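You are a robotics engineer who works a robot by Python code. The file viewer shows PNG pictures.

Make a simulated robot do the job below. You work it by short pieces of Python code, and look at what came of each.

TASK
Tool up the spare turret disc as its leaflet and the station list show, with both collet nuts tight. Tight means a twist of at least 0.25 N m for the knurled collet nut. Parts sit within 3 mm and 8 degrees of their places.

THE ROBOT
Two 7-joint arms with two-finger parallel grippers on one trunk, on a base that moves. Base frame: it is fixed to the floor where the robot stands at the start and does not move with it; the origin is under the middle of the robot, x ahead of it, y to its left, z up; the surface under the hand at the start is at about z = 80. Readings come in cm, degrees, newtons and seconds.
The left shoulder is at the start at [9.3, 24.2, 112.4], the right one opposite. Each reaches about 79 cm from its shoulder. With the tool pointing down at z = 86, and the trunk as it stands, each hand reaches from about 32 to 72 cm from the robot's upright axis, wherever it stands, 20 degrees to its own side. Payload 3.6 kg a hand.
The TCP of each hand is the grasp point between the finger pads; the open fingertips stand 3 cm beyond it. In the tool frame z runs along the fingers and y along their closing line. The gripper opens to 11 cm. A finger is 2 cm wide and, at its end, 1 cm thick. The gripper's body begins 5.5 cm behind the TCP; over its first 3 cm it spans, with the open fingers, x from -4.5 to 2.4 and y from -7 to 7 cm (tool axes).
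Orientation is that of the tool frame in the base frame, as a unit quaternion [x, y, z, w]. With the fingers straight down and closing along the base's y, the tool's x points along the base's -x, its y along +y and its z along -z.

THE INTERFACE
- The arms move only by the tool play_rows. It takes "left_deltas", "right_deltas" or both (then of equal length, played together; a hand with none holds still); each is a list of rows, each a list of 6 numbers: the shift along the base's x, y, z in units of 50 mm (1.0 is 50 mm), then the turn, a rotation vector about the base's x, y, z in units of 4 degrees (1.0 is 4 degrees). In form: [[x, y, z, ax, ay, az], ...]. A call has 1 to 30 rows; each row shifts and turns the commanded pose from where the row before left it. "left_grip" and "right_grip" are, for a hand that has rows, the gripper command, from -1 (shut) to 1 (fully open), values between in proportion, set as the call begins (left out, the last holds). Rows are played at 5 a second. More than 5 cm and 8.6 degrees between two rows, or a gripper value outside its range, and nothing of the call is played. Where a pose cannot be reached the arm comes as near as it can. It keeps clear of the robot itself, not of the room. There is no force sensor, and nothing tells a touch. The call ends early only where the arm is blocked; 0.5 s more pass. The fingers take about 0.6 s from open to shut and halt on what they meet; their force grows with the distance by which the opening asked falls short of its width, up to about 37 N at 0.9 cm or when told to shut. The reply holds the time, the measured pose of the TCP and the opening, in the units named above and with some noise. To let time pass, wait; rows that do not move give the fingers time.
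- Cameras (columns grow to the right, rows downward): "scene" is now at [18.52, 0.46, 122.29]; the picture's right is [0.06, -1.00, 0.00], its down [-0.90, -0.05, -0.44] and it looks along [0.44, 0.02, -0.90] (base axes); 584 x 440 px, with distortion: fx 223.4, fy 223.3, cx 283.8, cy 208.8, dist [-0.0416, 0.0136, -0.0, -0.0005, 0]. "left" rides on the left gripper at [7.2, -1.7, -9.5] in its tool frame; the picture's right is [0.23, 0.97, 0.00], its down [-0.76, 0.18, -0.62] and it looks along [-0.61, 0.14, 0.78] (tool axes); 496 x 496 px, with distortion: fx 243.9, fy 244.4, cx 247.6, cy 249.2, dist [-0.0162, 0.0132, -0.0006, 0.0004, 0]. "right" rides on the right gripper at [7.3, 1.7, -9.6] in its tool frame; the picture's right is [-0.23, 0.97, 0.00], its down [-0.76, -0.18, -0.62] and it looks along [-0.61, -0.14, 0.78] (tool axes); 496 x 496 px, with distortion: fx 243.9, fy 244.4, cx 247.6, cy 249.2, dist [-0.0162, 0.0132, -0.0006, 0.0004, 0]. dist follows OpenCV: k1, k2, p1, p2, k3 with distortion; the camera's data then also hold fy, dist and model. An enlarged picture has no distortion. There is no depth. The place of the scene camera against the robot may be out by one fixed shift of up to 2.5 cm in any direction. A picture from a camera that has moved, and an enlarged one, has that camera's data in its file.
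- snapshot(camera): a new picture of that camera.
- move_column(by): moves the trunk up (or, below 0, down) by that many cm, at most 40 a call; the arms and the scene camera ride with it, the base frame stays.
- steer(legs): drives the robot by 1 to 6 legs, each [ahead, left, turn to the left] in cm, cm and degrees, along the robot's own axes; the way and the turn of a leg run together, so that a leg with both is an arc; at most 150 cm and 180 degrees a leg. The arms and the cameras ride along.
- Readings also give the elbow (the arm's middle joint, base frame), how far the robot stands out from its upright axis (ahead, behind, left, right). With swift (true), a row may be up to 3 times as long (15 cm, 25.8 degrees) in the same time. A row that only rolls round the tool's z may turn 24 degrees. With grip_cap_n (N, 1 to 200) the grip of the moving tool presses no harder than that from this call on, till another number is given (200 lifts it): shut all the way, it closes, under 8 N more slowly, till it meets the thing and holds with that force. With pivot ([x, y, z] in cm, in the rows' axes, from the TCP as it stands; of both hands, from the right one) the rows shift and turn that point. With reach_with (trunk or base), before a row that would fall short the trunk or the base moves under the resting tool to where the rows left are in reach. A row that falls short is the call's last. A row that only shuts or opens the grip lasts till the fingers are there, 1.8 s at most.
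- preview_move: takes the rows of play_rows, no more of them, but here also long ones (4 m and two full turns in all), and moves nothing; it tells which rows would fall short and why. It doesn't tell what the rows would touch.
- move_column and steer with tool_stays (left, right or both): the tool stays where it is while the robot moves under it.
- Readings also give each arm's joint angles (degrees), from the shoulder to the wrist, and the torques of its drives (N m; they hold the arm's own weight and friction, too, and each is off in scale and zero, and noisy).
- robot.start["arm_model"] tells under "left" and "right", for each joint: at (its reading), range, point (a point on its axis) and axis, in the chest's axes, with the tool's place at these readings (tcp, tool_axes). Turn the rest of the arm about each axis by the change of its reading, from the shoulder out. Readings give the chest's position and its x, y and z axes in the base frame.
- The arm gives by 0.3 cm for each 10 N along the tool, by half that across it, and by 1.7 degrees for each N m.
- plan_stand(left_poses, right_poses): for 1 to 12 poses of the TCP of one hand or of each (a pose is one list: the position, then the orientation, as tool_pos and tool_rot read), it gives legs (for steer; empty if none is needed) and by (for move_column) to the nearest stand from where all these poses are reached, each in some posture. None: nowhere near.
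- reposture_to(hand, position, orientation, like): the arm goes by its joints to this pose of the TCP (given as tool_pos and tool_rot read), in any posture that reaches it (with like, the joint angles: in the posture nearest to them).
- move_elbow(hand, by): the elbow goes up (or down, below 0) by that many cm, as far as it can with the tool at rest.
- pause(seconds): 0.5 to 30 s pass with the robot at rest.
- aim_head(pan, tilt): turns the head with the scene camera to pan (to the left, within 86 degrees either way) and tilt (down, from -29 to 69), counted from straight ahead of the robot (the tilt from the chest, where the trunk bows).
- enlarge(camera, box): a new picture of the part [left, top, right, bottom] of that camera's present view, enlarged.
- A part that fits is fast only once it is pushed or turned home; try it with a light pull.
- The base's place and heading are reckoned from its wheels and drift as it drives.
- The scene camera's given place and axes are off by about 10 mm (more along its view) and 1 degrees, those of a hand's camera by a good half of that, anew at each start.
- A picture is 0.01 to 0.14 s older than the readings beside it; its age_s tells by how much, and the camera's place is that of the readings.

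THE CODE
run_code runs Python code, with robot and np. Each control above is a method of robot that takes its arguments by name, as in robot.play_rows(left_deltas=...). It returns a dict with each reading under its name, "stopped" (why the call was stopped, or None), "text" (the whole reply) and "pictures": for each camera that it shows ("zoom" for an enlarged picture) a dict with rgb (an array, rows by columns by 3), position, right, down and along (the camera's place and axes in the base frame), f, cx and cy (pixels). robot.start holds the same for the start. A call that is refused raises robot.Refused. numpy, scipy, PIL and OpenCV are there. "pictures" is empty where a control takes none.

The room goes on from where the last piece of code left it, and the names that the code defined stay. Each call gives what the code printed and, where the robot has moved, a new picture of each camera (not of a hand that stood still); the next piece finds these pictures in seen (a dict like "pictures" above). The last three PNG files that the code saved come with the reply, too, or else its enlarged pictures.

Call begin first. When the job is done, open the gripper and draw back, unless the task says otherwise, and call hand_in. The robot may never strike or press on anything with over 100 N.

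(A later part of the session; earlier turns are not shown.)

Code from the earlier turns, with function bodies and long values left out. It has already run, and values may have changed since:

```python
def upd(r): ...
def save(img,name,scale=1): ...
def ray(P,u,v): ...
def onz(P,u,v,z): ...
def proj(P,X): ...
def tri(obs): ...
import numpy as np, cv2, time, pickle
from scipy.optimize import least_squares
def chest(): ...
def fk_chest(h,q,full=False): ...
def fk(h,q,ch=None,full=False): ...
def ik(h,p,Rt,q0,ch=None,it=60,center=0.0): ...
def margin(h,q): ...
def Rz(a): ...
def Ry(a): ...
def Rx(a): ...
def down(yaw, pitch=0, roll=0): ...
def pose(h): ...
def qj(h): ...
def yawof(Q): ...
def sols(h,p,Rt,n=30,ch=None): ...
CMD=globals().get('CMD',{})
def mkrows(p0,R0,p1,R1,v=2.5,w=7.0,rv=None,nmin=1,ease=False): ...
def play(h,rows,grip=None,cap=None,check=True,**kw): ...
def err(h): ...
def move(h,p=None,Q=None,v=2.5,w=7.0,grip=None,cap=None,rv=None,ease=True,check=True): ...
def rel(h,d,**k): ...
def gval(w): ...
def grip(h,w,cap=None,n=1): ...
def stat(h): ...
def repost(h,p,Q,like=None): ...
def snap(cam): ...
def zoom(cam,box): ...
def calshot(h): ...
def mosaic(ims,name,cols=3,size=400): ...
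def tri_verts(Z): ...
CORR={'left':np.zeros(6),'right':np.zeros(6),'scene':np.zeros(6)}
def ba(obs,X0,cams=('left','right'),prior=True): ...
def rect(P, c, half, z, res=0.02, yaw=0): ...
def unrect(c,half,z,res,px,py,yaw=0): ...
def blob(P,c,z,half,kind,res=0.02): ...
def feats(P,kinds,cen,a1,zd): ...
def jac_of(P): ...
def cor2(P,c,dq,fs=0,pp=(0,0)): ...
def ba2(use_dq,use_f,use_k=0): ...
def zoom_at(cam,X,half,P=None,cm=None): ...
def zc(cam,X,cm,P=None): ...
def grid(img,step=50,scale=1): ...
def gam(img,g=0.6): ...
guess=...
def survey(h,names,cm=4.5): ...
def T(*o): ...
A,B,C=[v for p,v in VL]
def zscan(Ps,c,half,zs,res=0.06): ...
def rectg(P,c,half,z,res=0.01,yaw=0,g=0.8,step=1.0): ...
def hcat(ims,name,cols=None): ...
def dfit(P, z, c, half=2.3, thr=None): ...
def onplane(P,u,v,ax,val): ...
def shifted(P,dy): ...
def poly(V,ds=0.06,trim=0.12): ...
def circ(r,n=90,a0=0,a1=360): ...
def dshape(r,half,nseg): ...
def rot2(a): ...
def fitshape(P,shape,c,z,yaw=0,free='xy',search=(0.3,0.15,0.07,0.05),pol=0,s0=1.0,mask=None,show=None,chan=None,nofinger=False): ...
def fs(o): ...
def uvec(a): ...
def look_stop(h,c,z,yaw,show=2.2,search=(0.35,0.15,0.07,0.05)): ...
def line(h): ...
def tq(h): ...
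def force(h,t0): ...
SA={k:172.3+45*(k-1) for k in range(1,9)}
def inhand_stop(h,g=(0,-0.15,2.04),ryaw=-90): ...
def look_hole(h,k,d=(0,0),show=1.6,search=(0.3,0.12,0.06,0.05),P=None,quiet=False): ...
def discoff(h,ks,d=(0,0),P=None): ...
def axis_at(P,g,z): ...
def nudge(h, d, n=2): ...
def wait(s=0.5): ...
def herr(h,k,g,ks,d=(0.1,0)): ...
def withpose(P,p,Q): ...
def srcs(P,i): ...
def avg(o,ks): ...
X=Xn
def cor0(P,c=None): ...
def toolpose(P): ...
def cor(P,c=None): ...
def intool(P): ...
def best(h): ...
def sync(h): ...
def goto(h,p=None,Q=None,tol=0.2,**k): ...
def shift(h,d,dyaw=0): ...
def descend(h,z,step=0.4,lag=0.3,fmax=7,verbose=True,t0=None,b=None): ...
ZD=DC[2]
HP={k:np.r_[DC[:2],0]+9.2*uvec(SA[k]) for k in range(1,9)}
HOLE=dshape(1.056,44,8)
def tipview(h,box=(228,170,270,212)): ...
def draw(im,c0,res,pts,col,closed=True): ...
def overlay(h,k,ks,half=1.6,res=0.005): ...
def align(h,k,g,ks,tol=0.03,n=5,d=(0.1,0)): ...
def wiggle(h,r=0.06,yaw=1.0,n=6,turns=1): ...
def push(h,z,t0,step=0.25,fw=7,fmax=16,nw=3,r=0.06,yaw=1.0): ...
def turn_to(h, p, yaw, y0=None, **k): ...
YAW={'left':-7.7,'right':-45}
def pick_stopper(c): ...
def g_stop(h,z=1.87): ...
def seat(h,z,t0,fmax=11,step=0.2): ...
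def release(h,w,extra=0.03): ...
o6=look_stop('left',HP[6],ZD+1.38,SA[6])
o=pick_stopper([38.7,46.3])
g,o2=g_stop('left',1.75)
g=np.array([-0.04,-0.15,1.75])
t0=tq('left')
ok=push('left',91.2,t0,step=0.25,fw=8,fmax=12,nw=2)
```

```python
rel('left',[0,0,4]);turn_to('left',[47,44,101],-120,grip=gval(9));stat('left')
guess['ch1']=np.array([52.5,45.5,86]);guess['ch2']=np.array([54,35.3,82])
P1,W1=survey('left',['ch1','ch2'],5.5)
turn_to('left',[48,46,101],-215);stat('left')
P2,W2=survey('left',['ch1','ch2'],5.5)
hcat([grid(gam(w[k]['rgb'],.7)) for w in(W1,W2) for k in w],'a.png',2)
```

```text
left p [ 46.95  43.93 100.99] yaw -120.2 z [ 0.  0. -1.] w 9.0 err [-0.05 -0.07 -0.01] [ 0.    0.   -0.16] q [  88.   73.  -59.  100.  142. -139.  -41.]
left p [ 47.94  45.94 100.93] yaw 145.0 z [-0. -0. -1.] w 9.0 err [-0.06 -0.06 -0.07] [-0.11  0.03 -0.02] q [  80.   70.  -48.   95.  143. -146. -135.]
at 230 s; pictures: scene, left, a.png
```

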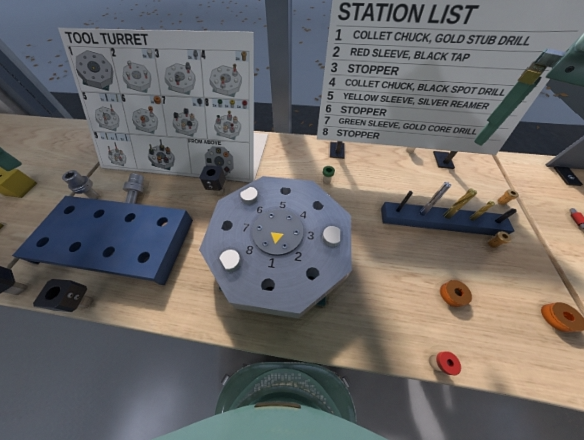

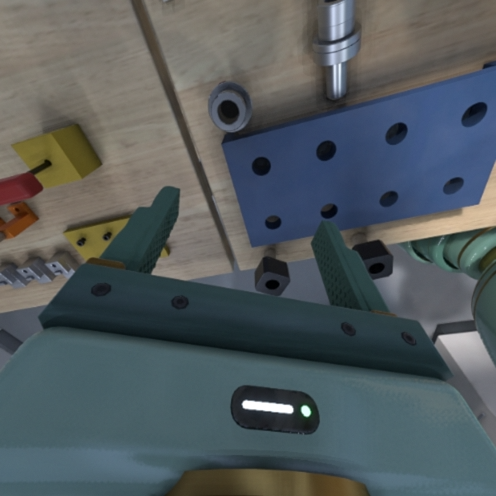

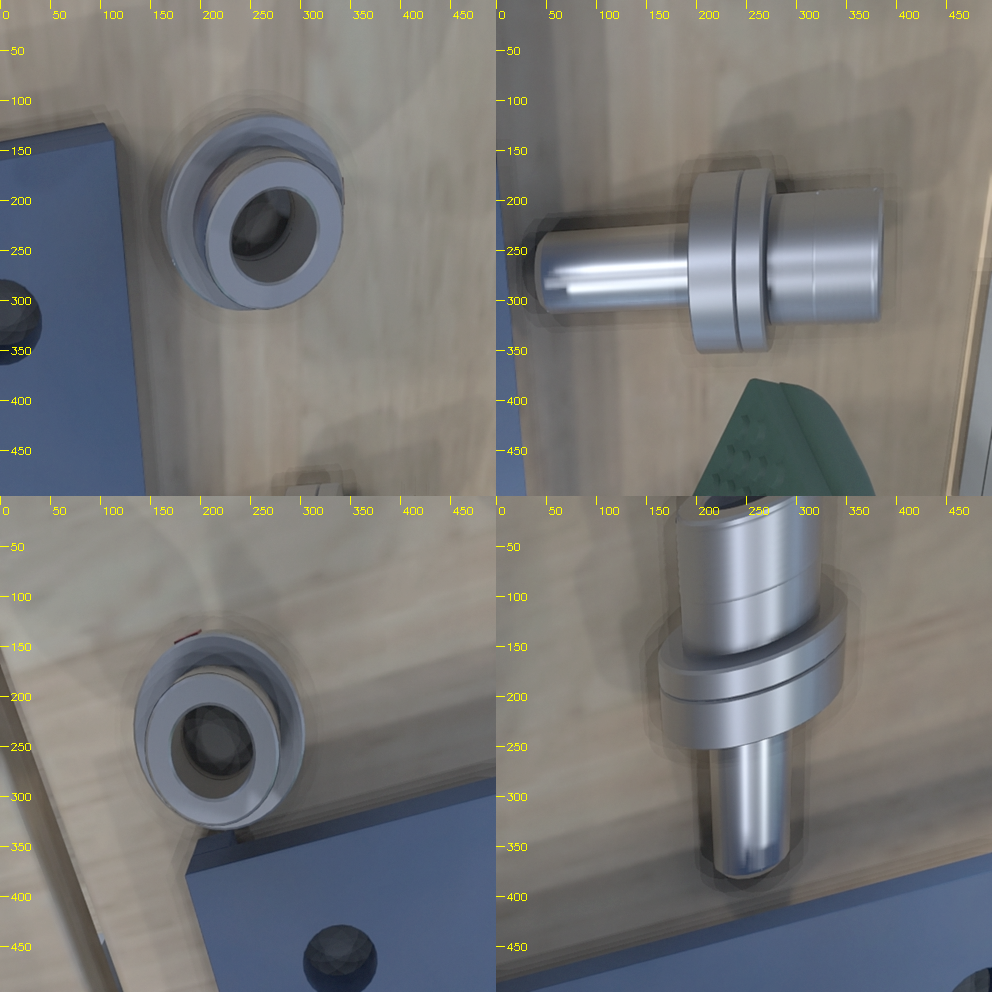

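```python
a=T((W1['ch1'],275,234),(W2['ch1'],211,752-496),(A['ch1'],300,783-496),(B['ch1'],(1297-1116)*4/3,226*4/3));print(a)
c=a[0];ims=[];ob=[]
for Z_ in (W1['ch1'],W2['ch1'],A['ch1']):
    o=fitshape(Z_,circ(0.95),c,c[2],0,'xys',show=2.6,search=(0.2,0.1,0.05));print(fs(o));ims.append(o['im']);ob.append((cor(Z_),*proj(cor(Z_),o['c'])))
print(tri(ob))
ims.append(rectg(W2['ch1'],(52.6,45.6),3,85.2,0.015,step=1))
hcat(ims,'a.png')
hcat([rectg(W1['ch2'],(54,35.3),5.5,81.9,0.015),rectg(W2['ch2'],(54,35.3),5.5,81.9,0.015)],'b.png')
print(cor(W1['ch2'])['position'],cor(W2['ch2'])['position'])
```

```text
(array([52.91, 46.08, 87.83]), [0.03, 0.1, 0.06, 0.05])
c [52.84 46.04 87.83] yaw 0.0 s 0.971 inl 0.87 c3 [52.96 45.89 87.12]
c [52.89 46.18 87.83] yaw 0.0 s 0.966 inl 0.90 c3 [52.8  46.28 87.  ]
c [52.93 45.99 87.83] yaw 0.0 s 0.976 inl 0.83 c3 [53.37 46.23 87.16]
(array([52.88, 46.07, 87.86]), [0.04, 0.1, 0.09])
[ 49.07  51.39 111.87] [ 55.31  43.13 111.73]
at 230 s; pictures: a.png, b.png
```

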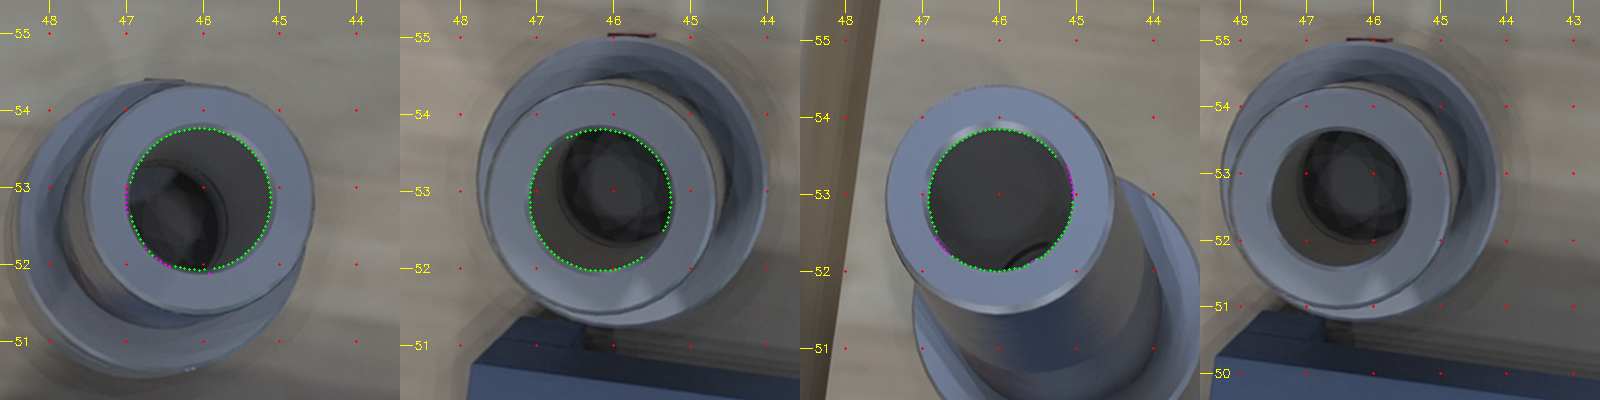

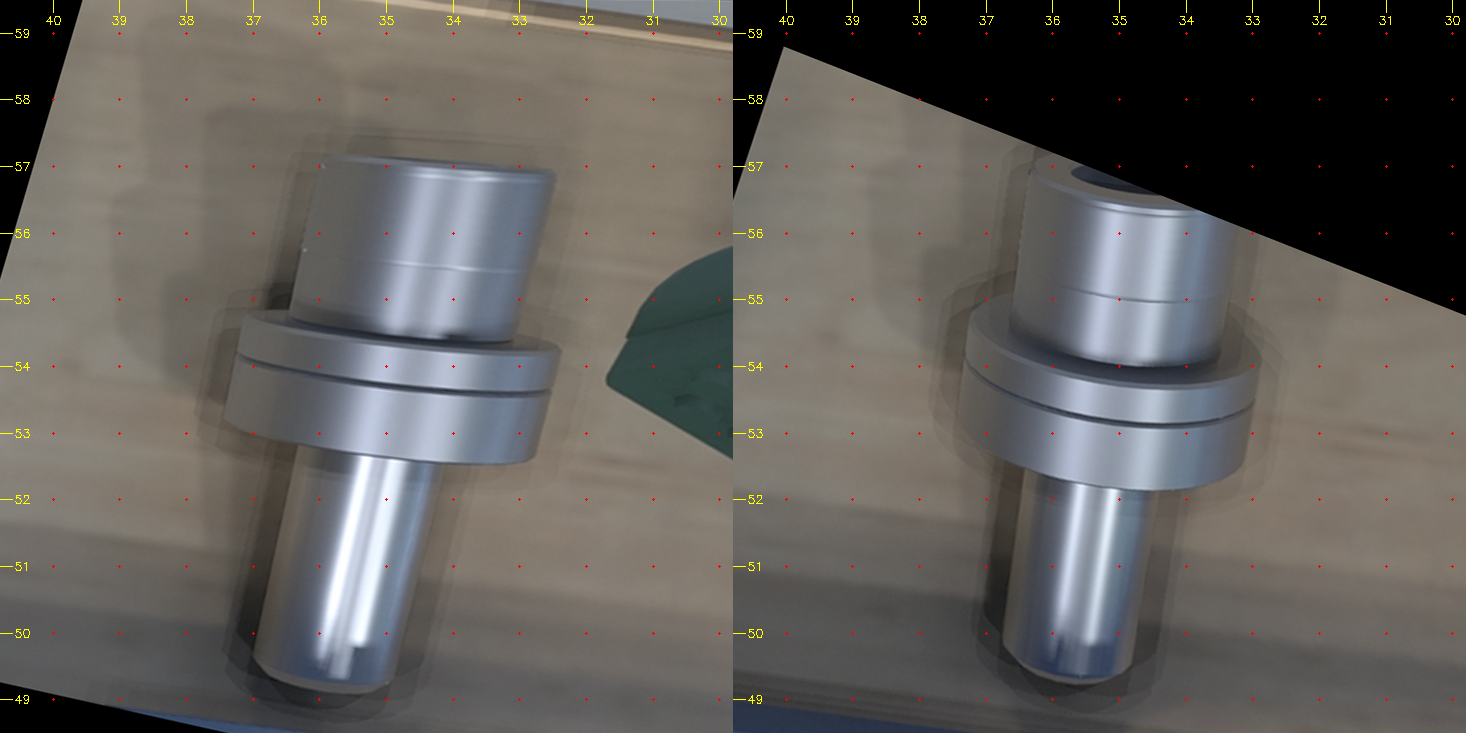

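```python
Ps=snap('scene');Zd=zoom('scene',[200,180,355,297])
# scene camera against the disc holes and the rack holes
CORR['scene']=np.zeros(6);pts=[]
c0=onz(cor(Zd),*tri_verts(Zd)[0][0],X['t0'][2])-X['t0'];print(c0)
ims=[]
for k in(1,2,4,5,7):
    o=fitshape(Zd,HOLE,HP[k]+c0,ZD,SA[k],'xy',search=(0.6,0.3,0.1,0.06),show=2);print(k,fs(o));pts.append((Zd,proj(cor(Zd),o['c']),np.r_[HP[k][:2],ZD]));ims.append(o['im'])
Zr=zoom('scene',[20,150,200,320]);Zr2=zoom('scene',[360,140,584,390])
save(grid(Zr['rgb'],scale=1.6),'a.png');save(grid(Ps['rgb'],scale=2),'b.png');hcat(ims,'c.png')
```

```text
[0.52 0.68 0.  ]
1 c [30.41  2.6  87.41] yaw 172.3 s 1.000 inl 0.51 c3 [30.41  2.6  87.41]
2 c [32.24 -4.71 87.41] yaw 217.3 s 1.000 inl 0.63 c3 [32.24 -4.71 87.41]
4 c [45.85 -6.2  87.41] yaw 307.3 s 1.000 inl 0.25 c3 [45.85 -6.2  87.41]
5 c [49.82 -0.31 87.41] yaw 352.3 s 1.000 inl 0.46 c3 [49.82 -0.31 87.41]
7 c [41.44 10.77 87.41] yaw 442.3 s 1.000 inl 0.48 c3 [41.44 10.77 87.41]
at 230 s; pictures: a.png, b.png, c.png
```

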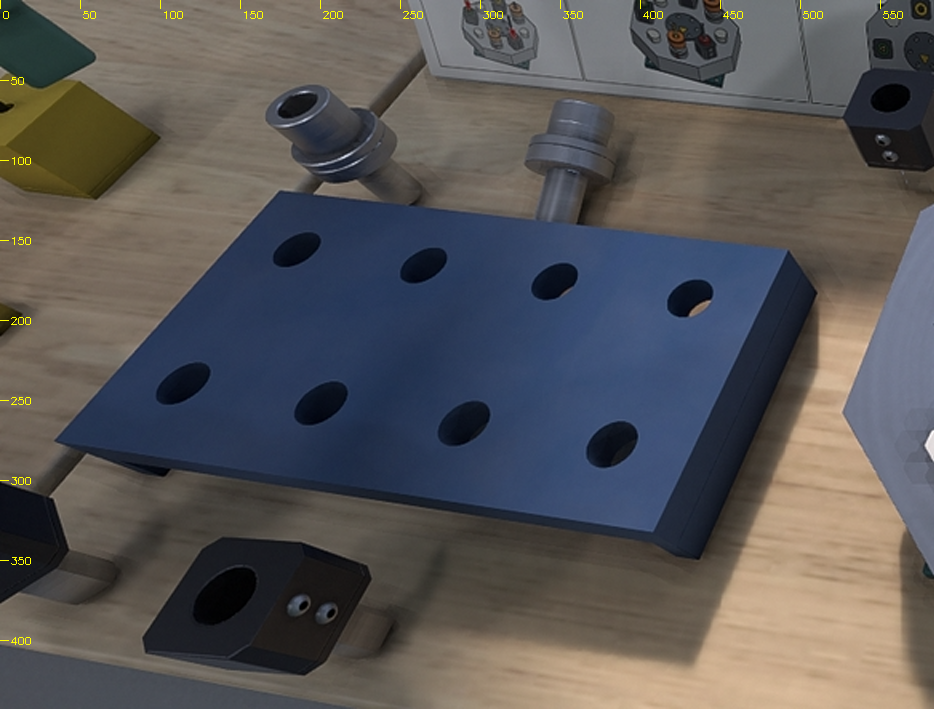

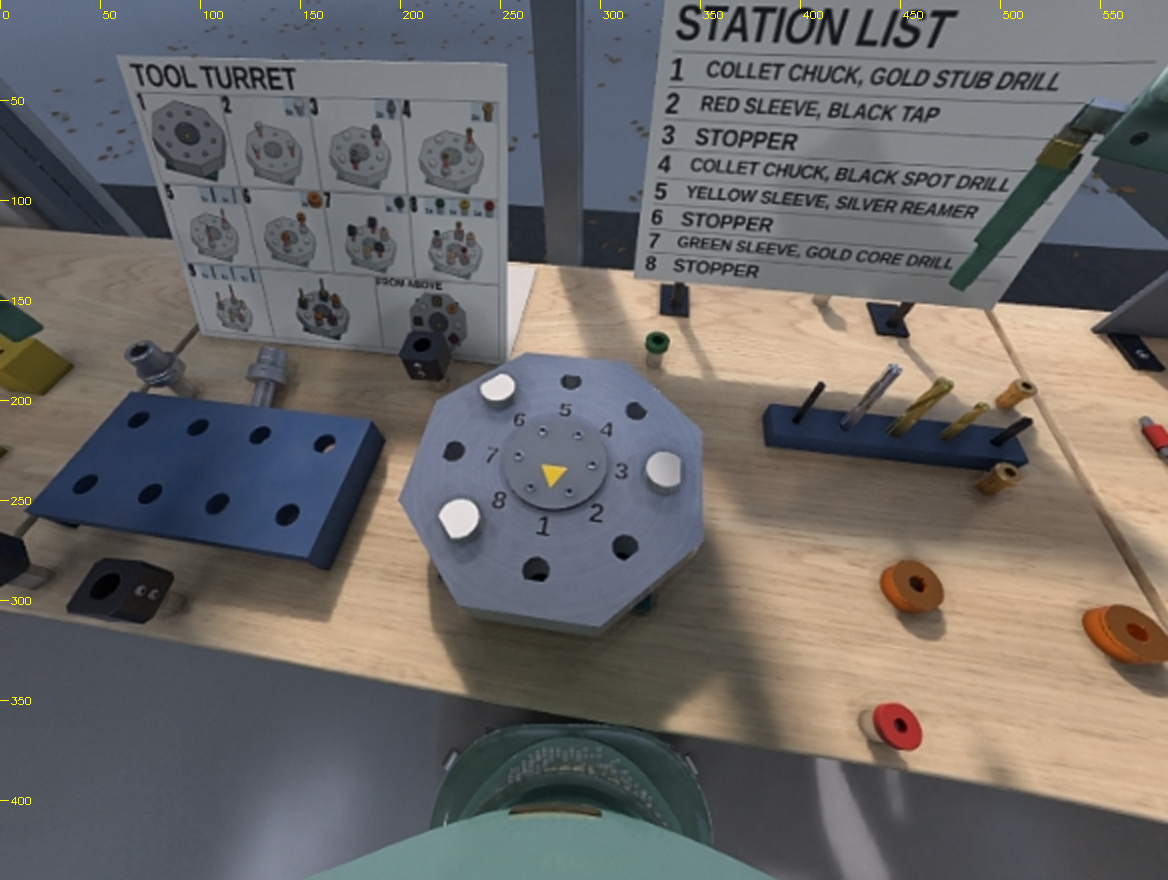

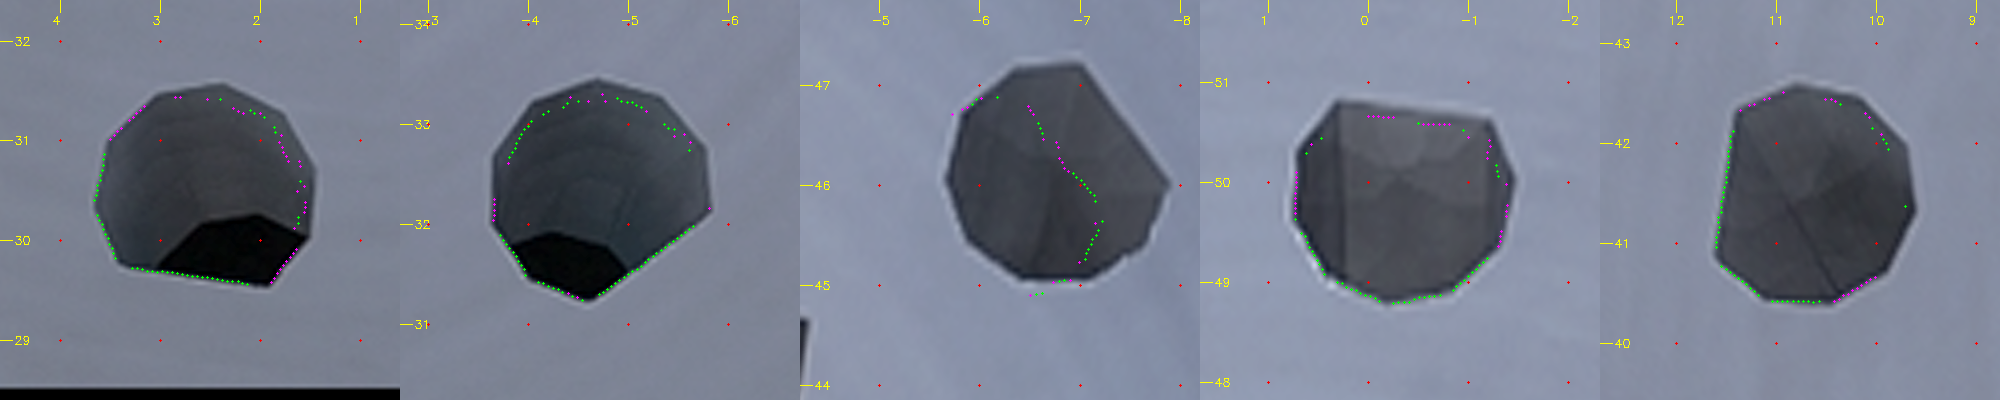

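```python
pts=[]
for k,c in {1:(30.5,2.55),2:(32.35,-4.75),4:(46.15,-6.8),5:(49.9,-.35),7:(41.5,10.7)}.items():
    o=fitshape(Zd,HOLE,c,ZD,SA[k],'xys',search=(0.2,0.1,0.06),s0=1.06);print(k,fs(o));pts.append((Zd,proj(cor(Zd),o['c']),np.r_[HP[k][:2],ZD]))
for uv,Xw in (((303,105),(52.9,46.07,87.9)),((890,98),(54.0,15.29,86.85)),((690,298),(43.4,23.85,84.14)),((555,281),(44.35,30.9,84.14)),((612,444),(35.9,24.75,84.14)),((464,423),(36.87,31.9,84.14)),((183,383),(38.75,46.15,84.14)),((225,595),(28.46,35.12,86.75))):
    pts.append((Zr,np.array(uv)/1.6,np.array(Xw)))
def fitscene(pts,wts=None):
    f=lambda c:np.r_[np.concatenate([(proj(cor0(P,c),Xw)-uv)/P['f']*50*(3 if P is Zd else 1) for P,uv,Xw in pts]),c*0.01]
    s=least_squares(f,CORR['scene'],loss='soft_l1',f_scale=.1);CORR['scene']=s.x;print(s.x,s.fun.round(2))
fitscene(pts)
Q=cor(Ps)
for n,(u,v) in dict(leafBL=(200,335),leafBR=(507,362),leafBack=(535,268),post1=(675,300),post2=(888,320),yellow=(822,301),green=(656,360),red=(876,722),col1=(985,487),col2=(1004,401),rackR=(768,445),rackR2=(1026,470)).items():print(n,onz(Q,u/2,v/2,80))
bl=onz(Q,100,167.5,80);br=onz(Q,253.5,181,80);e=(bl-br)/np.linalg.norm(bl-br)
o,d=ray(Q,253,32);t=((br-o)@e)/(d@e);print('top right',o+t*d)
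o,d=ray(Q,58.5,28);t=((bl-o)@e)/(d@e);print('top left',o+t*d)
```

```text
1 c [30.45  2.54 87.41] yaw 172.3 s 1.069 inl 0.96 c3 [29.8   2.38 89.72]
2 c [32.32 -4.72 87.41] yaw 217.3 s 1.076 inl 1.00 c3 [31.46 -4.39 89.95]
4 c [46.13 -6.79 87.41] yaw 307.3 s 1.081 inl 0.97 c3 [44.2  -6.28 90.09]
5 c [49.91 -0.34 87.41] yaw 352.3 s 1.074 inl 1.00 c3 [47.86 -0.31 89.89]
7 c [41.49 10.72 87.41] yaw 442.3 s 1.065 inl 1.00 c3 [40.2  10.07 89.59]
[ 1.62  0.77  2.15 -0.08 -1.58  0.03] [-0.1  -0.05  0.01 -0.02  0.08  0.03  0.05  0.04 -0.04 -0.02 -0.49 -0.06  0.03  0.09 -0.06  0.01  0.01  0.04  0.03 -0.02  0.01 -0.03  0.03  0.01  0.05  0.49
  0.02  0.01  0.02 -0.   -0.02  0.  ]
leafBL [63.01 49.8  80.  ]
leafBR [57.69  7.3  80.  ]
leafBack [76.18  4.88 80.  ]
post1 [ 68.94 -14.76  80.  ]
post2 [ 65.02 -42.52  80.  ]
yellow [ 68.74 -34.89  80.  ]
green [ 57.93 -11.05  80.  ]
red [ 20.91 -24.38  80.  ]
col1 [ 40.72 -42.82  80.  ]
col2 [ 51.62 -50.69  80.  ]
rackR [ 45.74 -21.86  80.  ]
rackR2 [ 42.66 -48.1   80.  ]
top right [ 72.82   5.4  106.12]
top left [ 78.41  47.87 106.23]
at 230 s; pictures: none, as the robot has not moved
```

```python
def look_circ(h,c,z,r,cm=3.2,show=2.6,free='xys',search=(0.3,0.12,0.06,0.05),P=None,**k):
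    Z=zc(h,[c[0],c[1],z],cm,P);o=fitshape(Z,circ(r) if np.isscalar(r) else r,c,z,0,free,show=show,nofinger=True,search=search,**k)
    tp,tR=toolpose(Z);o['tool']=tR.T@(o['c']-tp);o['tool3']=tR.T@(o['c3']-tp);o['Z']=Z;o['e']=(o['c']-(tp+tR[:,2]*(z-tp[2])/tR[2,2]))[:2]
    print(fs(o),'tool',o['tool'],'tool3',o['tool3']);return o
turn_to('left',[52.9,46.07,98],-181,grip=gval(5.5));goto('left',[52.9,46.07,92.0],v=1.5);stat('left')
o=look_circ('left',(52.9,46.07),87.9,1.5,cm=4);o2=look_circ('left',(52.9,46.07),87.9,0.92,cm=4)
hcat([o['im'],o2['im'],gam(o['Z']['rgb'],.7)],'a.png')
```

```text
left p [52.89 46.07 91.92] yaw 179.2 z [ 0.01 -0.   -1.  ] w 5.47 err [-0.01  0.   -0.08] [-0.   -0.34  0.2 ] q [  72.   62.  -48.   84.  120. -128. -120.]
c [52.89 46.09 87.9 ] yaw 0.0 s 0.951 inl 1.00 c3 [52.5  46.   87.13] tool [ 0.01 -0.04  4.01] tool3 [-0.38  0.06  4.78]
c [52.89 46.09 87.9 ] yaw 0.0 s 1.050 inl 0.90 c3 [53.25 46.17 88.61] tool [ 0.01 -0.03  4.01] tool3 [ 0.37 -0.12  3.3 ]
at 235 s; pictures: scene, left, a.png
```

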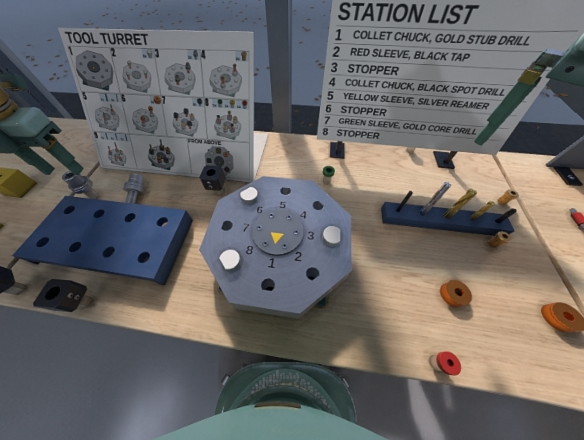

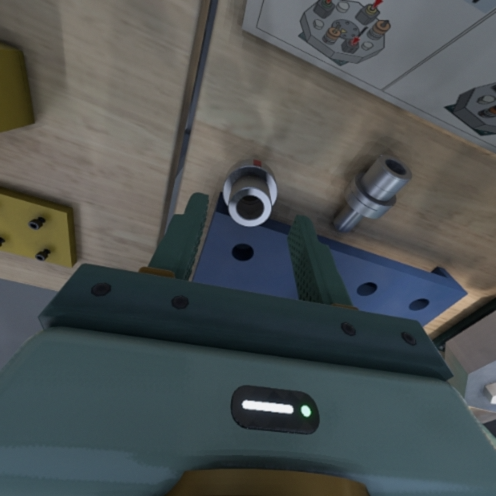

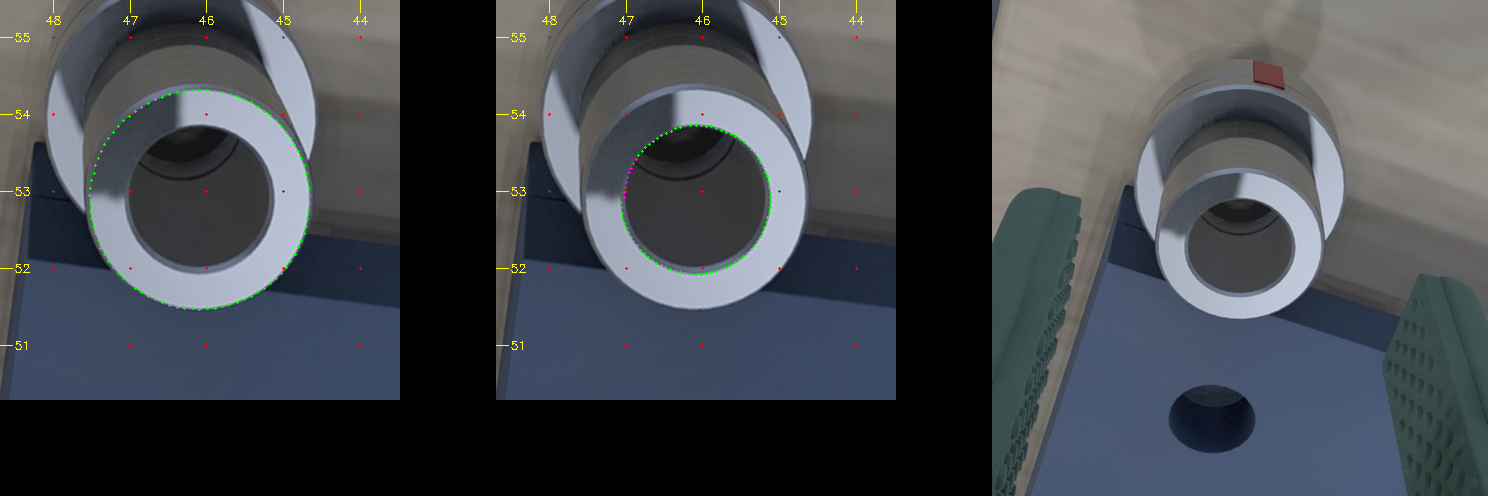

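```python
def join(*sh): return np.vstack([s[0] for s in sh]),np.vstack([s[1] for s in sh])
CHTOP=join(circ(1.426,70),circ(0.966,50))
def mark_angle(Z,c,r=2.03):
    # red pixels intersected with the flange cylinder about the (vertical) axis through c
    im=Z['rgb'].astype(float);m=((im[...,0]>1.45*im[...,1])&(im[...,0]>1.45*im[...,2])&(im[...,0]>25)).astype(np.uint8)
    n,lab,stt,ce=cv2.connectedComponentsWithStats(m);Q=cor(Z);out=[]
    if n<2:return None
    i=1+np.argmax(stt[1:,4])
    for v,u in np.argwhere(lab==i):
        o,d=ray(Q,u,v);oc=o[:2]-c[:2];a=d[:2]@d[:2];b=oc@d[:2];cc=oc@oc-r*r;disc=b*b-a*cc
        if disc>0:t=(-b-np.sqrt(disc))/a;p=o+t*d;out.append([np.degrees(np.arctan2(p[1]-c[1],p[0]-c[0])),p[2]])
    out=np.array(out);a0=out[0,0];a=(out[:,0]-a0+180)%360-180+a0
    print('mark',np.percentile(a,[2,50,98]),'z',np.percentile(out[:,1],[2,98]));return np.median(a)
Z=o['Z']
for z in(85.2,85.5,85.8):
    f=fitshape(Z,circ(1.95,90,-120,120),(52.9,46.07),z,0,'xys',search=(0.25,0.1,0.05),chan=(.3,.3,.4),pol=-1);print(fs(f))
print(mark_angle(Z,o['c']))
shift('left',[o['e'][0],o['e'][1],-1.5]);ok=descend('left',89.0,step=0.5)
o=look_circ('left',(52.9,46.07),87.9,CHTOP,cm=3.6);print(o['e'],mark_angle(o['Z'],o['c']))
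hcat([o['im'],gam(o['Z']['rgb'],.7)],'a.png')
```

```text
c [52.79 46.11 85.2 ] yaw 0.0 s 1.070 inl 0.56 c3 [53.3  46.22 86.35]
c [52.92 46.13 85.5 ] yaw 0.0 s 1.052 inl 0.54 c3 [53.29 46.21 86.35]
c [53.03 46.13 85.8 ] yaw 0.0 s 1.020 inl 0.56 c3 [53.17 46.16 86.13]
mark [-10.87  -2.4    5.39] z [83.8  85.08]
-2.3994149305174313
cmd 90.00 z 90.08 lag 0.07 F [-0. -1.  1.]
cmd 89.50 z 89.44 lag -0.07 F [-2. -0.  1.]
cmd 89.00 z 89.11 lag 0.10 F [-0.  0. -0.]
free
c [52.9  46.11 87.9 ] yaw 0.0 s 0.997 inl 0.84 c3 [52.88 46.1  87.86] tool [-0.1  -0.1   1.21] tool3 [-0.12 -0.09  1.24]
mark [-10.71  -2.16   5.96] z [83.84 85.11]
[-0.09  0.1 ] -2.1606489809731695
at 237 s; pictures: scene, left, a.png
```

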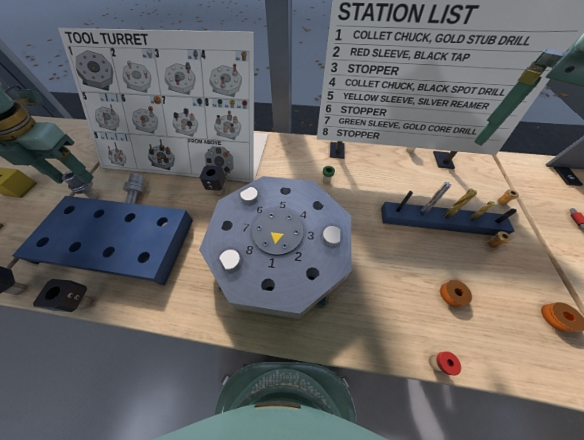

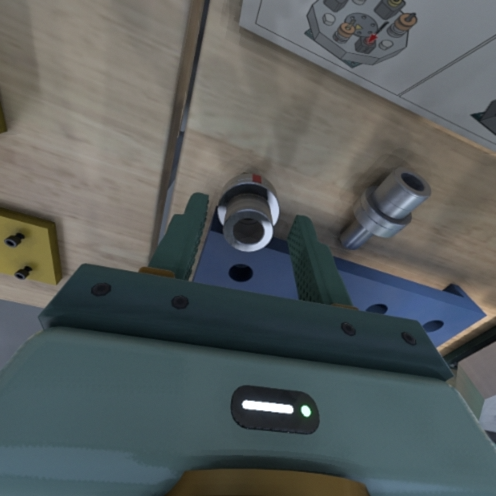

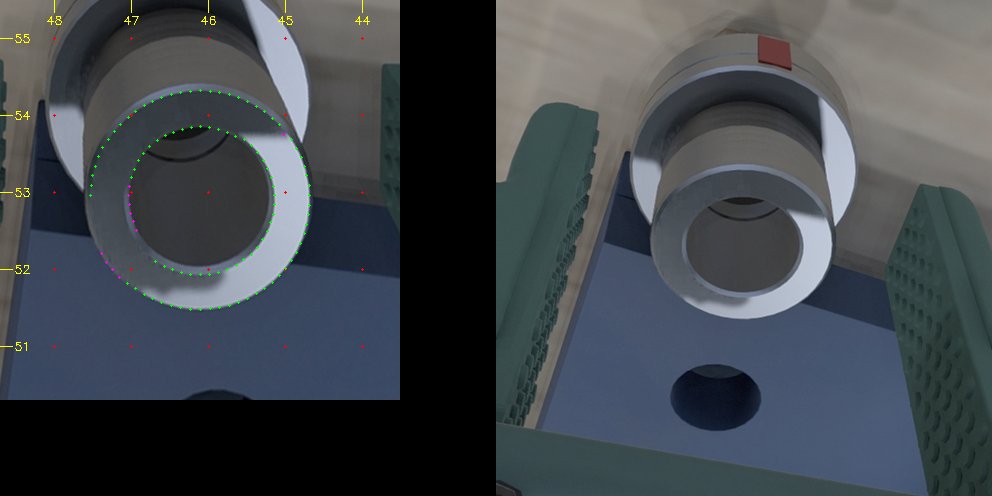

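```python
shift('left',[o['e'][0],o['e'][1],-0.1])
o=look_circ('left',(52.9,46.07),87.9,CHTOP,cm=3.6,free='xy');print(o['e'])
Zpre=o['Z'];gpre=o['tool']
print(grip('left',0,cap=28))
def inhand_circ(h,g,shape,cm=3.6,free='xy',**k):
    P=snap(h);tp,tR=toolpose(P);c=tp+tR@np.array(g);o=look_circ(h,c,c[2],shape,cm=cm,free=free,P=P,**k);o['tyaw']=yawof(tR);return o
o=inhand_circ('left',gpre,CHTOP,free='xys');print('rel',mark_angle(o['Z'],o['c'])-o['tyaw'])
rel('left',[0,0,2],v=0.7);rel('left',[0,0,9.5],v=2)
o1=inhand_circ('left',gpre,CHTOP,free='xys');print('rel',mark_angle(o1['Z'],o1['c'])-o1['tyaw'])
turn_to('left',[HP[4][0],HP[4][1],100.2],-232.7);stat('left')
o2=inhand_circ('left',gpre,CHTOP,free='xys');print('rel',mark_angle(o2['Z'],o2['c'])-o2['tyaw'])
Zs=zc('scene',[HP[4][0],HP[4][1],92],7)
hcat([gam(o['Z']['rgb'],.7),gam(o2['Z']['rgb'],.7),Zs['rgb']],'a.png')
```

```text
c [52.84 46.14 87.9 ] yaw 0.0 s 1.000 inl 0.97 c3 [52.84 46.14 87.9 ] tool [-0.01  0.04  1.14] tool3 [-0.01  0.04  1.14]
[-0.01 -0.04]
2.93
c [52.81 46.19 87.78] yaw 0.0 s 1.005 inl 0.93 c3 [52.85 46.2  87.84] tool [-0.04  0.01  1.14] tool3 [0.   0.01 1.08]
mark [-11.57  -2.99   5.09] z [83.68 84.95]
rel -182.23093774812864
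c [52.94 46.22 99.23] yaw 0.0 s 1.004 inl 0.97 c3 [52.97 46.23 99.28] tool [-0.04  0.02  1.14] tool3 [-0.    0.01  1.09]
mark [-11.62  -3.13   4.86] z [95.12 96.39]
rel -182.38537765269774
left p [ 45.14  -6.97 100.07] yaw 127.4 z [-0.    0.01 -1.  ] w 2.92 err [ 0.09 -0.13 -0.13] [0.31 0.1  0.13] q [  97.   -2.  -71.   86.  137. -139.  -93.]
c [45.14 -6.93 98.97] yaw 0.0 s 0.994 inl 0.95 c3 [45.1  -6.9  98.89] tool [ 0.07 -0.01  1.14] tool3 [0.02 0.   1.22]
mark [-66.81 -58.06 -50.12] z [95.08 96.3 ]
rel -185.45262857742824
at 248 s; pictures: scene, left, a.png
```

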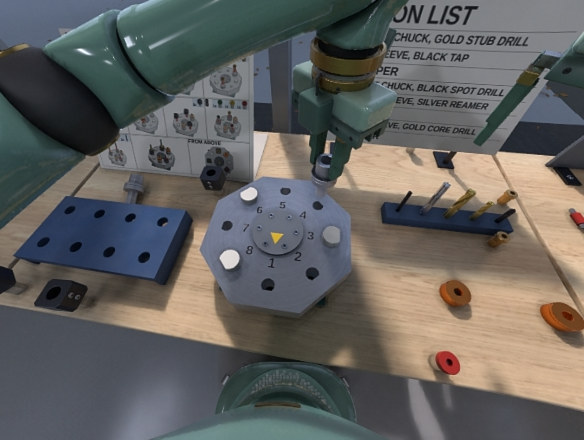

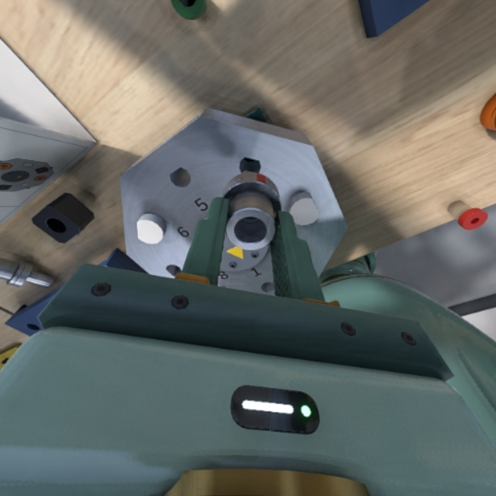

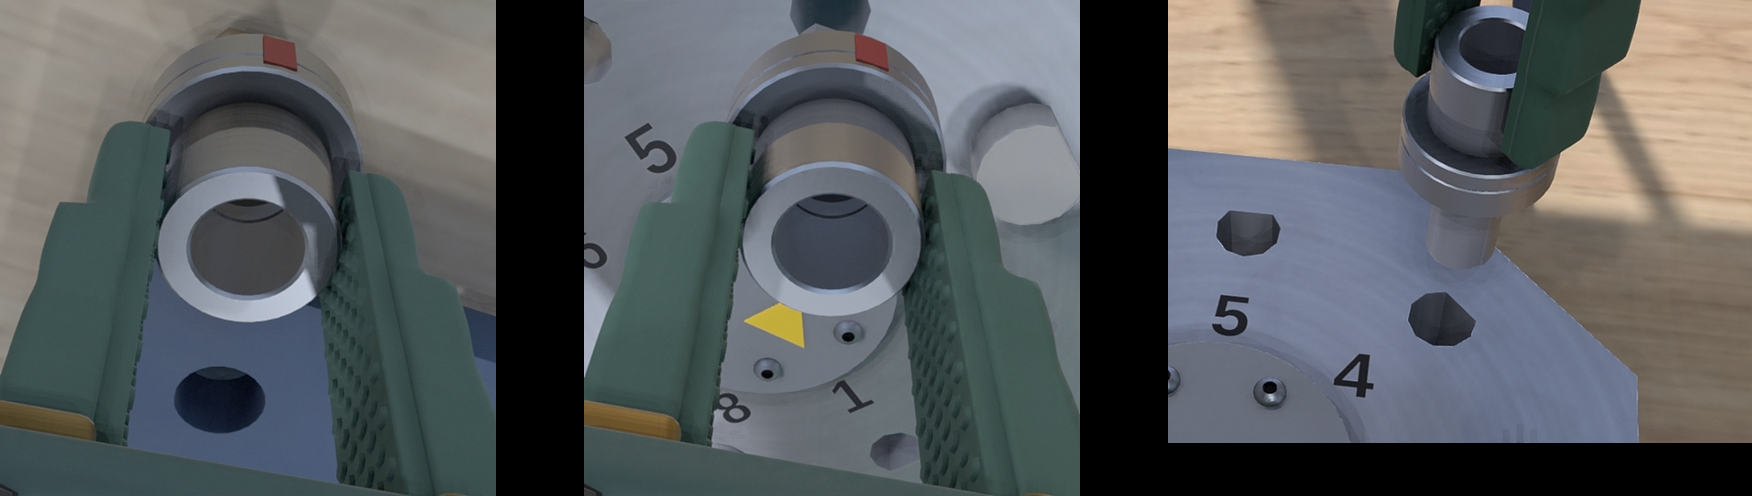

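```python
def chuck_pose(Z,c,show=None,calib=False):
    tp,tR=toolpose(Z);ya=yawof(tR)+180
    o=fitshape(Z,CHTOP,c,c[2],0,'xy' if calib else 'xys',nofinger=True,search=(0.25,0.1,0.05,0.05),show=show);top=o['c3'] if not calib else o['c']
    f=fitshape(Z,circ(RF[0],80,-60,60),top,top[2]-2.45,ya,'s' if calib else 'xy',nofinger=True,search=(0.12,0.06,0.04),show=show)
    b=fitshape(Z,circ(RF[1],80,-55,55),top,top[2]-4.2,ya,'s' if calib else 'xy',nofinger=True,search=(0.15,0.06,0.04),show=show)
    if calib:print(f['s'],f['inl'],b['s'],b['inl']);return o,f,b
    t1=(f['c']-top)[:2]/2.45;t2=(b['c']-top)[:2]/4.2
    m=mark_angle(Z,(f['c']+b['c'])/2)
    print('top tool',tR.T@(top-tp),'tilt(deg)',np.degrees(t1),np.degrees(t2),'inl %.2f %.2f %.2f'%(o['inl'],f['inl'],b['inl']),'mark %.1f rel %.1f'%(m,(m-ya+180)%360-180))
    return o,f,b,top,m
RF=[2.0,2.0]
r_=chuck_pose(Zpre,np.array([52.84,46.14,87.9]),2.6,True);ims=[x['im'] for x in r_]
RF=[2.0*r_[1]['s'],2.0*r_[2]['s']]
chuck_pose(Zpre,np.array([52.84,46.14,87.9]));chuck_pose(o1['Z'],o1['c'])
r_=chuck_pose(o2['Z'],o2['c'],2.6);ims+=[x['im'] for x in r_[:3]]
wait(2);o3=inhand_circ('left',gpre,CHTOP,free='xys');chuck_pose(o3['Z'],o3['c'])
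hcat(ims,'a.png',3)
```

```text
1.0006645009917572 0.9875 1.0079001207882736 0.775
mark [-10.44  -1.9    6.05] z [83.87 85.13]
top tool [-0.    0.04  1.13] tilt(deg) [-0.07 -0.18] [-0.06 -0.32] inl 0.97 0.99 0.84 mark -1.9 rel -1.1
mark [-10.85  -2.48   5.43] z [95.24 96.5 ]
top tool [-0.    0.01  1.09] tilt(deg) [ 0.13 -0.33] [ 0.14 -0.26] inl 0.97 1.00 0.71 mark -2.5 rel -1.7
mark [-67.09 -58.19 -50.14] z [94.87 96.1 ]
top tool [0.02 0.   1.22] tilt(deg) [-0.3   0.27] [-0.49  0.23] inl 0.95 1.00 0.93 mark -58.2 rel -5.6
c [45.16 -6.9  98.97] yaw 0.0 s 0.994 inl 0.94 c3 [45.12 -6.87 98.9 ] tool [ 0.07 -0.01  1.14] tool3 [0.02 0.   1.22]
mark [-67.08 -58.16 -50.12] z [94.87 96.11]
top tool [0.02 0.   1.22] tilt(deg) [-0.31  0.28] [-0.5   0.24] inl 0.94 1.00 0.93 mark -58.2 rel -5.6
at 250 s; pictures: scene, a.png
```

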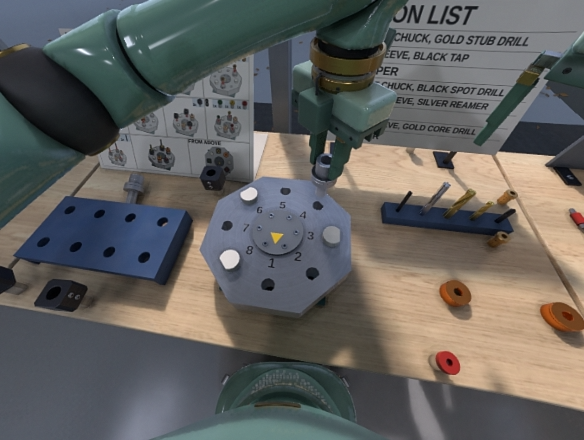

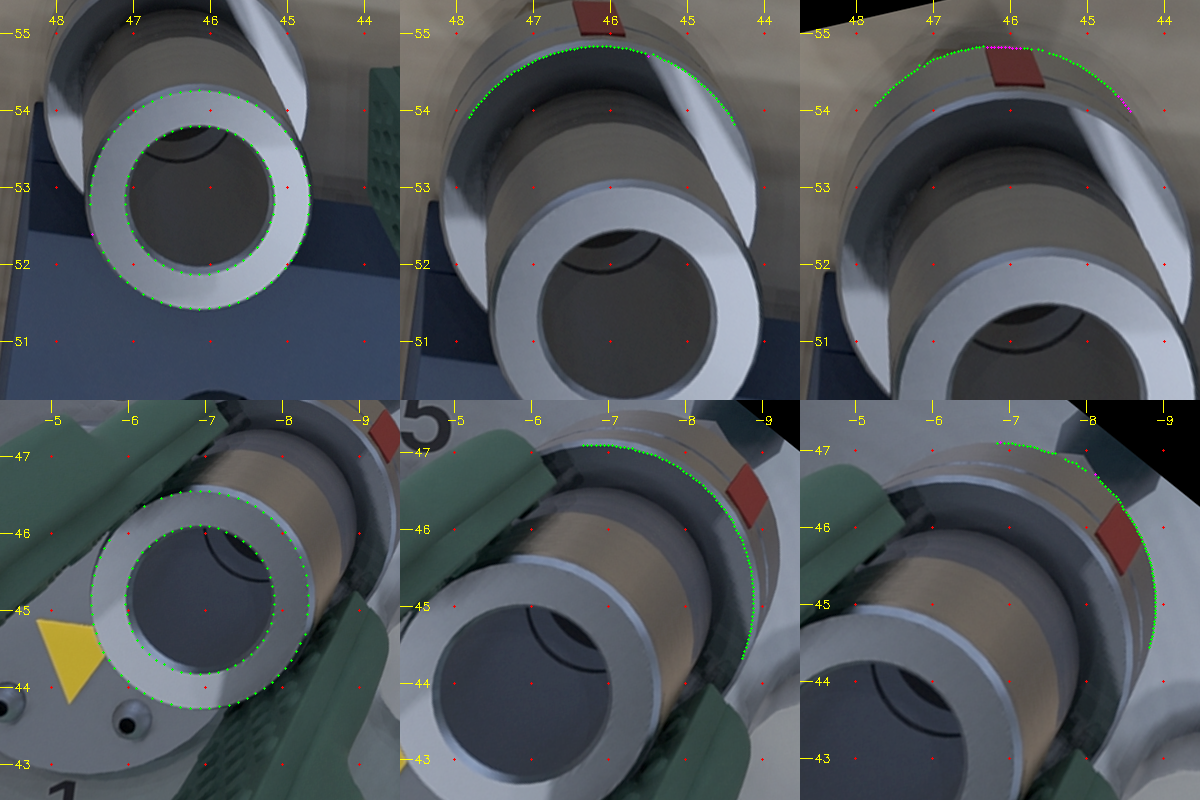

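```python
def g_chuck(h,g0):
    o=inhand_circ(h,g0,CHTOP,free='xys');o,f,b,top,m=chuck_pose(o['Z'],o['c']);
    return o,f,b,top,m
def chuck_tip(h,g0):
    P=snap(h);tp,tR=toolpose(P);c=tp+tR@np.array(g0);Z=zc(h,c,3.6,P);o,f,b,top,m=chuck_pose(Z,c)
    t=((f['c']-top)[:2]/2.45+2*(b['c']-top)[:2]/4.2)/3;tip=top+np.r_[t*7.9,-7.9];gt=tR.T@(tip-tp);print('tip in tool',gt);return gt,m,Z
g0=np.array([0.02,0,1.22])
shift('left',[0,0,0],5.5)
gt,m,Z=chuck_tip('left',g0)
align('left',4,gt,[4,5,7,1,2],n=2,d=(0,0),tol=.05)
rel('left',[0,0,97.0-CMD['left'][0][2]],v=1.0)
gt,m,Z=chuck_tip('left',g0)
if abs((m-SA[4]+180)%360-180)>0.6:shift('left',[0,0,0],(SA[4]-m+180)%360-180)
align('left',4,gt,[5,7,1,2],d=(0,0),n=4,tol=0.04)
t0=tq('left')
ok=push('left',94.5,t0,step=0.25,fw=8,fmax=12,nw=2)
Zs=zc('scene',[HP[4][0],HP[4][1],89],5);gt,m,Z=chuck_tip('left',g0)
hcat([gam(Z['rgb'],.7),Zs['rgb']],'a.png')
```

```text
mark [-62.04 -53.16 -45.13] z [94.93 96.17]
top tool [0.01 0.   1.22] tilt(deg) [-0.34  0.19] [-0.54  0.1 ] inl 0.93 0.96 0.94 mark -53.2 rel -5.6
tip in tool [-0.    0.04  9.12]
align e [-0.08  0.04] n 4 spread [0.11 0.06]
align e [0.03 0.06] n 4 spread [0.09 0.07]
mark [-62.06 -53.07 -45.06] z [91.91 93.16]
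top tool [0.02 0.   1.21] tilt(deg) [-0.4   0.23] [-0.64  0.08] inl 0.94 0.95 0.89 mark -53.1 rel -5.5
tip in tool [-0.    0.04  9.11]
align e [-0.   0.1] n 1 spread [0. 0.]
align e [-0.01  0.1 ] n 1 spread [0. 0.]
align e [0.02 0.03] n 1 spread [0. 0.]
cmd 97.00 z 97.13 F [0. 0. 0.] M [0. 0. 0.]
cmd 96.75 z 96.81 F [1. 2. 1.] M [-0.15  0.17 -0.04]
cmd 96.50 z 96.50 F [ 1.  0. -2.] M [-0.17  0.02 -0.04]
cmd 96.25 z 96.22 F [ 1.  1. -1.] M [ 0.12  0.03 -0.03]
cmd 96.00 z 96.03 F [-1. -1. -1.] M [-0.01  0.04  0.03]
cmd 95.75 z 95.85 F [-0. -0. -0.] M [-0.3  -0.07 -0.  ]
cmd 95.50 z 95.47 F [-1. -1.  0.] M [-0.3   0.18 -0.01]
cmd 95.25 z 95.24 F [-0. -0.  2.] M [-0.25  0.18  0.02]
cmd 95.00 z 95.01 F [1. 1. 2.] M [-0.08  0.15  0.04]
cmd 94.75 z 94.92 F [ 0. -0.  5.] M [-0.48  0.06  0.01]
cmd 94.50 z 94.89 F [ 2. -2.  7.] M [-0.02  0.22 -0.06]
mark [-62.3  -53.47 -45.45] z [89.73 91.06]
top tool [ 0.15 -0.02  1.06] tilt(deg) [-1.45  0.67] [-0.99 -0.13] inl 0.68 0.99 0.93 mark -53.5 rel -6.4
tip in tool [0.01 0.06 8.96]
at 259 s; pictures: scene, left, a.png
```

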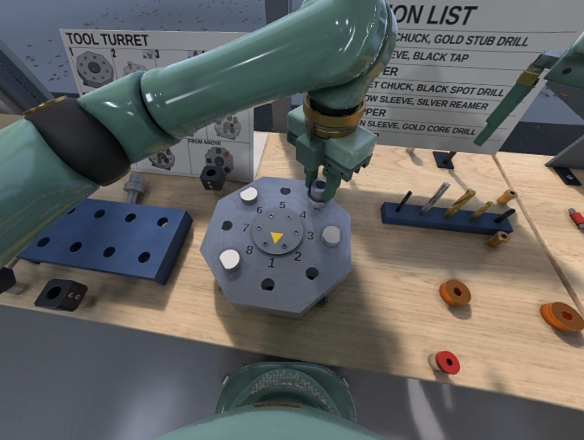

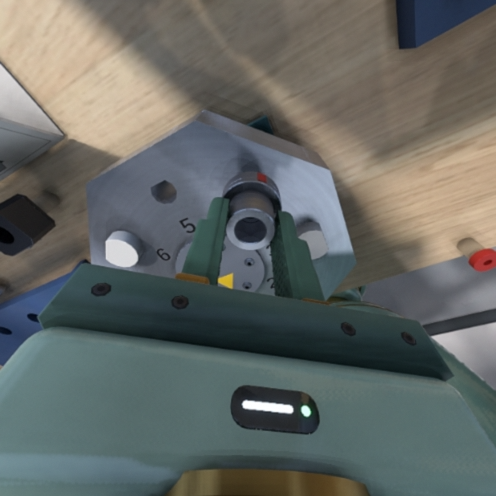

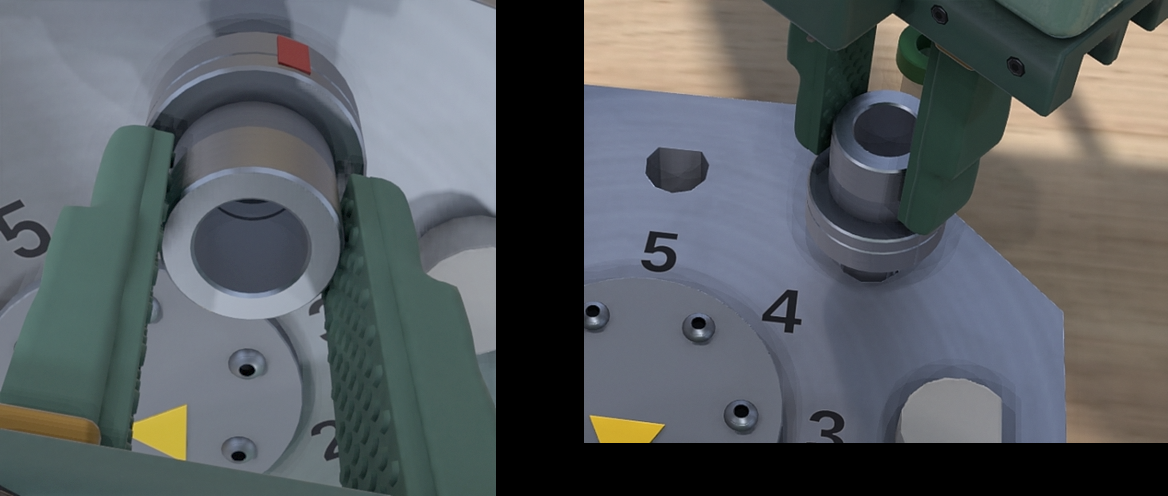

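```python
ok=push('left',92.9,t0,step=0.25,fw=6,fmax=14,nw=3)
Zs=zc('scene',[HP[4][0],HP[4][1],89],5);gt,m,Z=chuck_tip('left',g0)
hcat([gam(Z['rgb'],.7),Zs['rgb']],'a.png')
```

```text
cmd 94.50 z 94.89 F [ 2. -2.  7.] M [-0.02  0.22 -0.06]
  wiggled: z 94.58 F [-1.  0.  1.]
cmd 94.25 z 94.36 F [ 1. -0.  0.] M [-0.02  0.36 -0.04]
cmd 94.00 z 94.09 F [ 2.  2. -1.] M [-0.21  0.3  -0.  ]
cmd 93.75 z 93.83 F [3. 1. 0.] M [-0.03  0.3   0.04]
cmd 93.50 z 93.57 F [ 3.  1. -1.] M [-0.37  0.31 -0.03]
cmd 93.25 z 93.45 F [ 3. -1.  3.] M [-0.02  0.27  0.05]
cmd 93.00 z 93.00 F [ 1.  1. -2.] M [-0.33  0.38 -0.02]
cmd 92.90 z 92.96 F [ 3. -2.  1.] M [-0.09  0.45 -0.05]
mark [-61.89 -53.52 -45.89] z [88.1  89.36]
top tool [ 0.22 -0.05  0.96] tilt(deg) [-0.49 -0.15] [-1.58  0.48] inl 0.68 0.90 0.93 mark -53.5 rel -6.3
tip in tool [0.09 0.05 8.86]
at 265 s; pictures: scene, left, a.png
```

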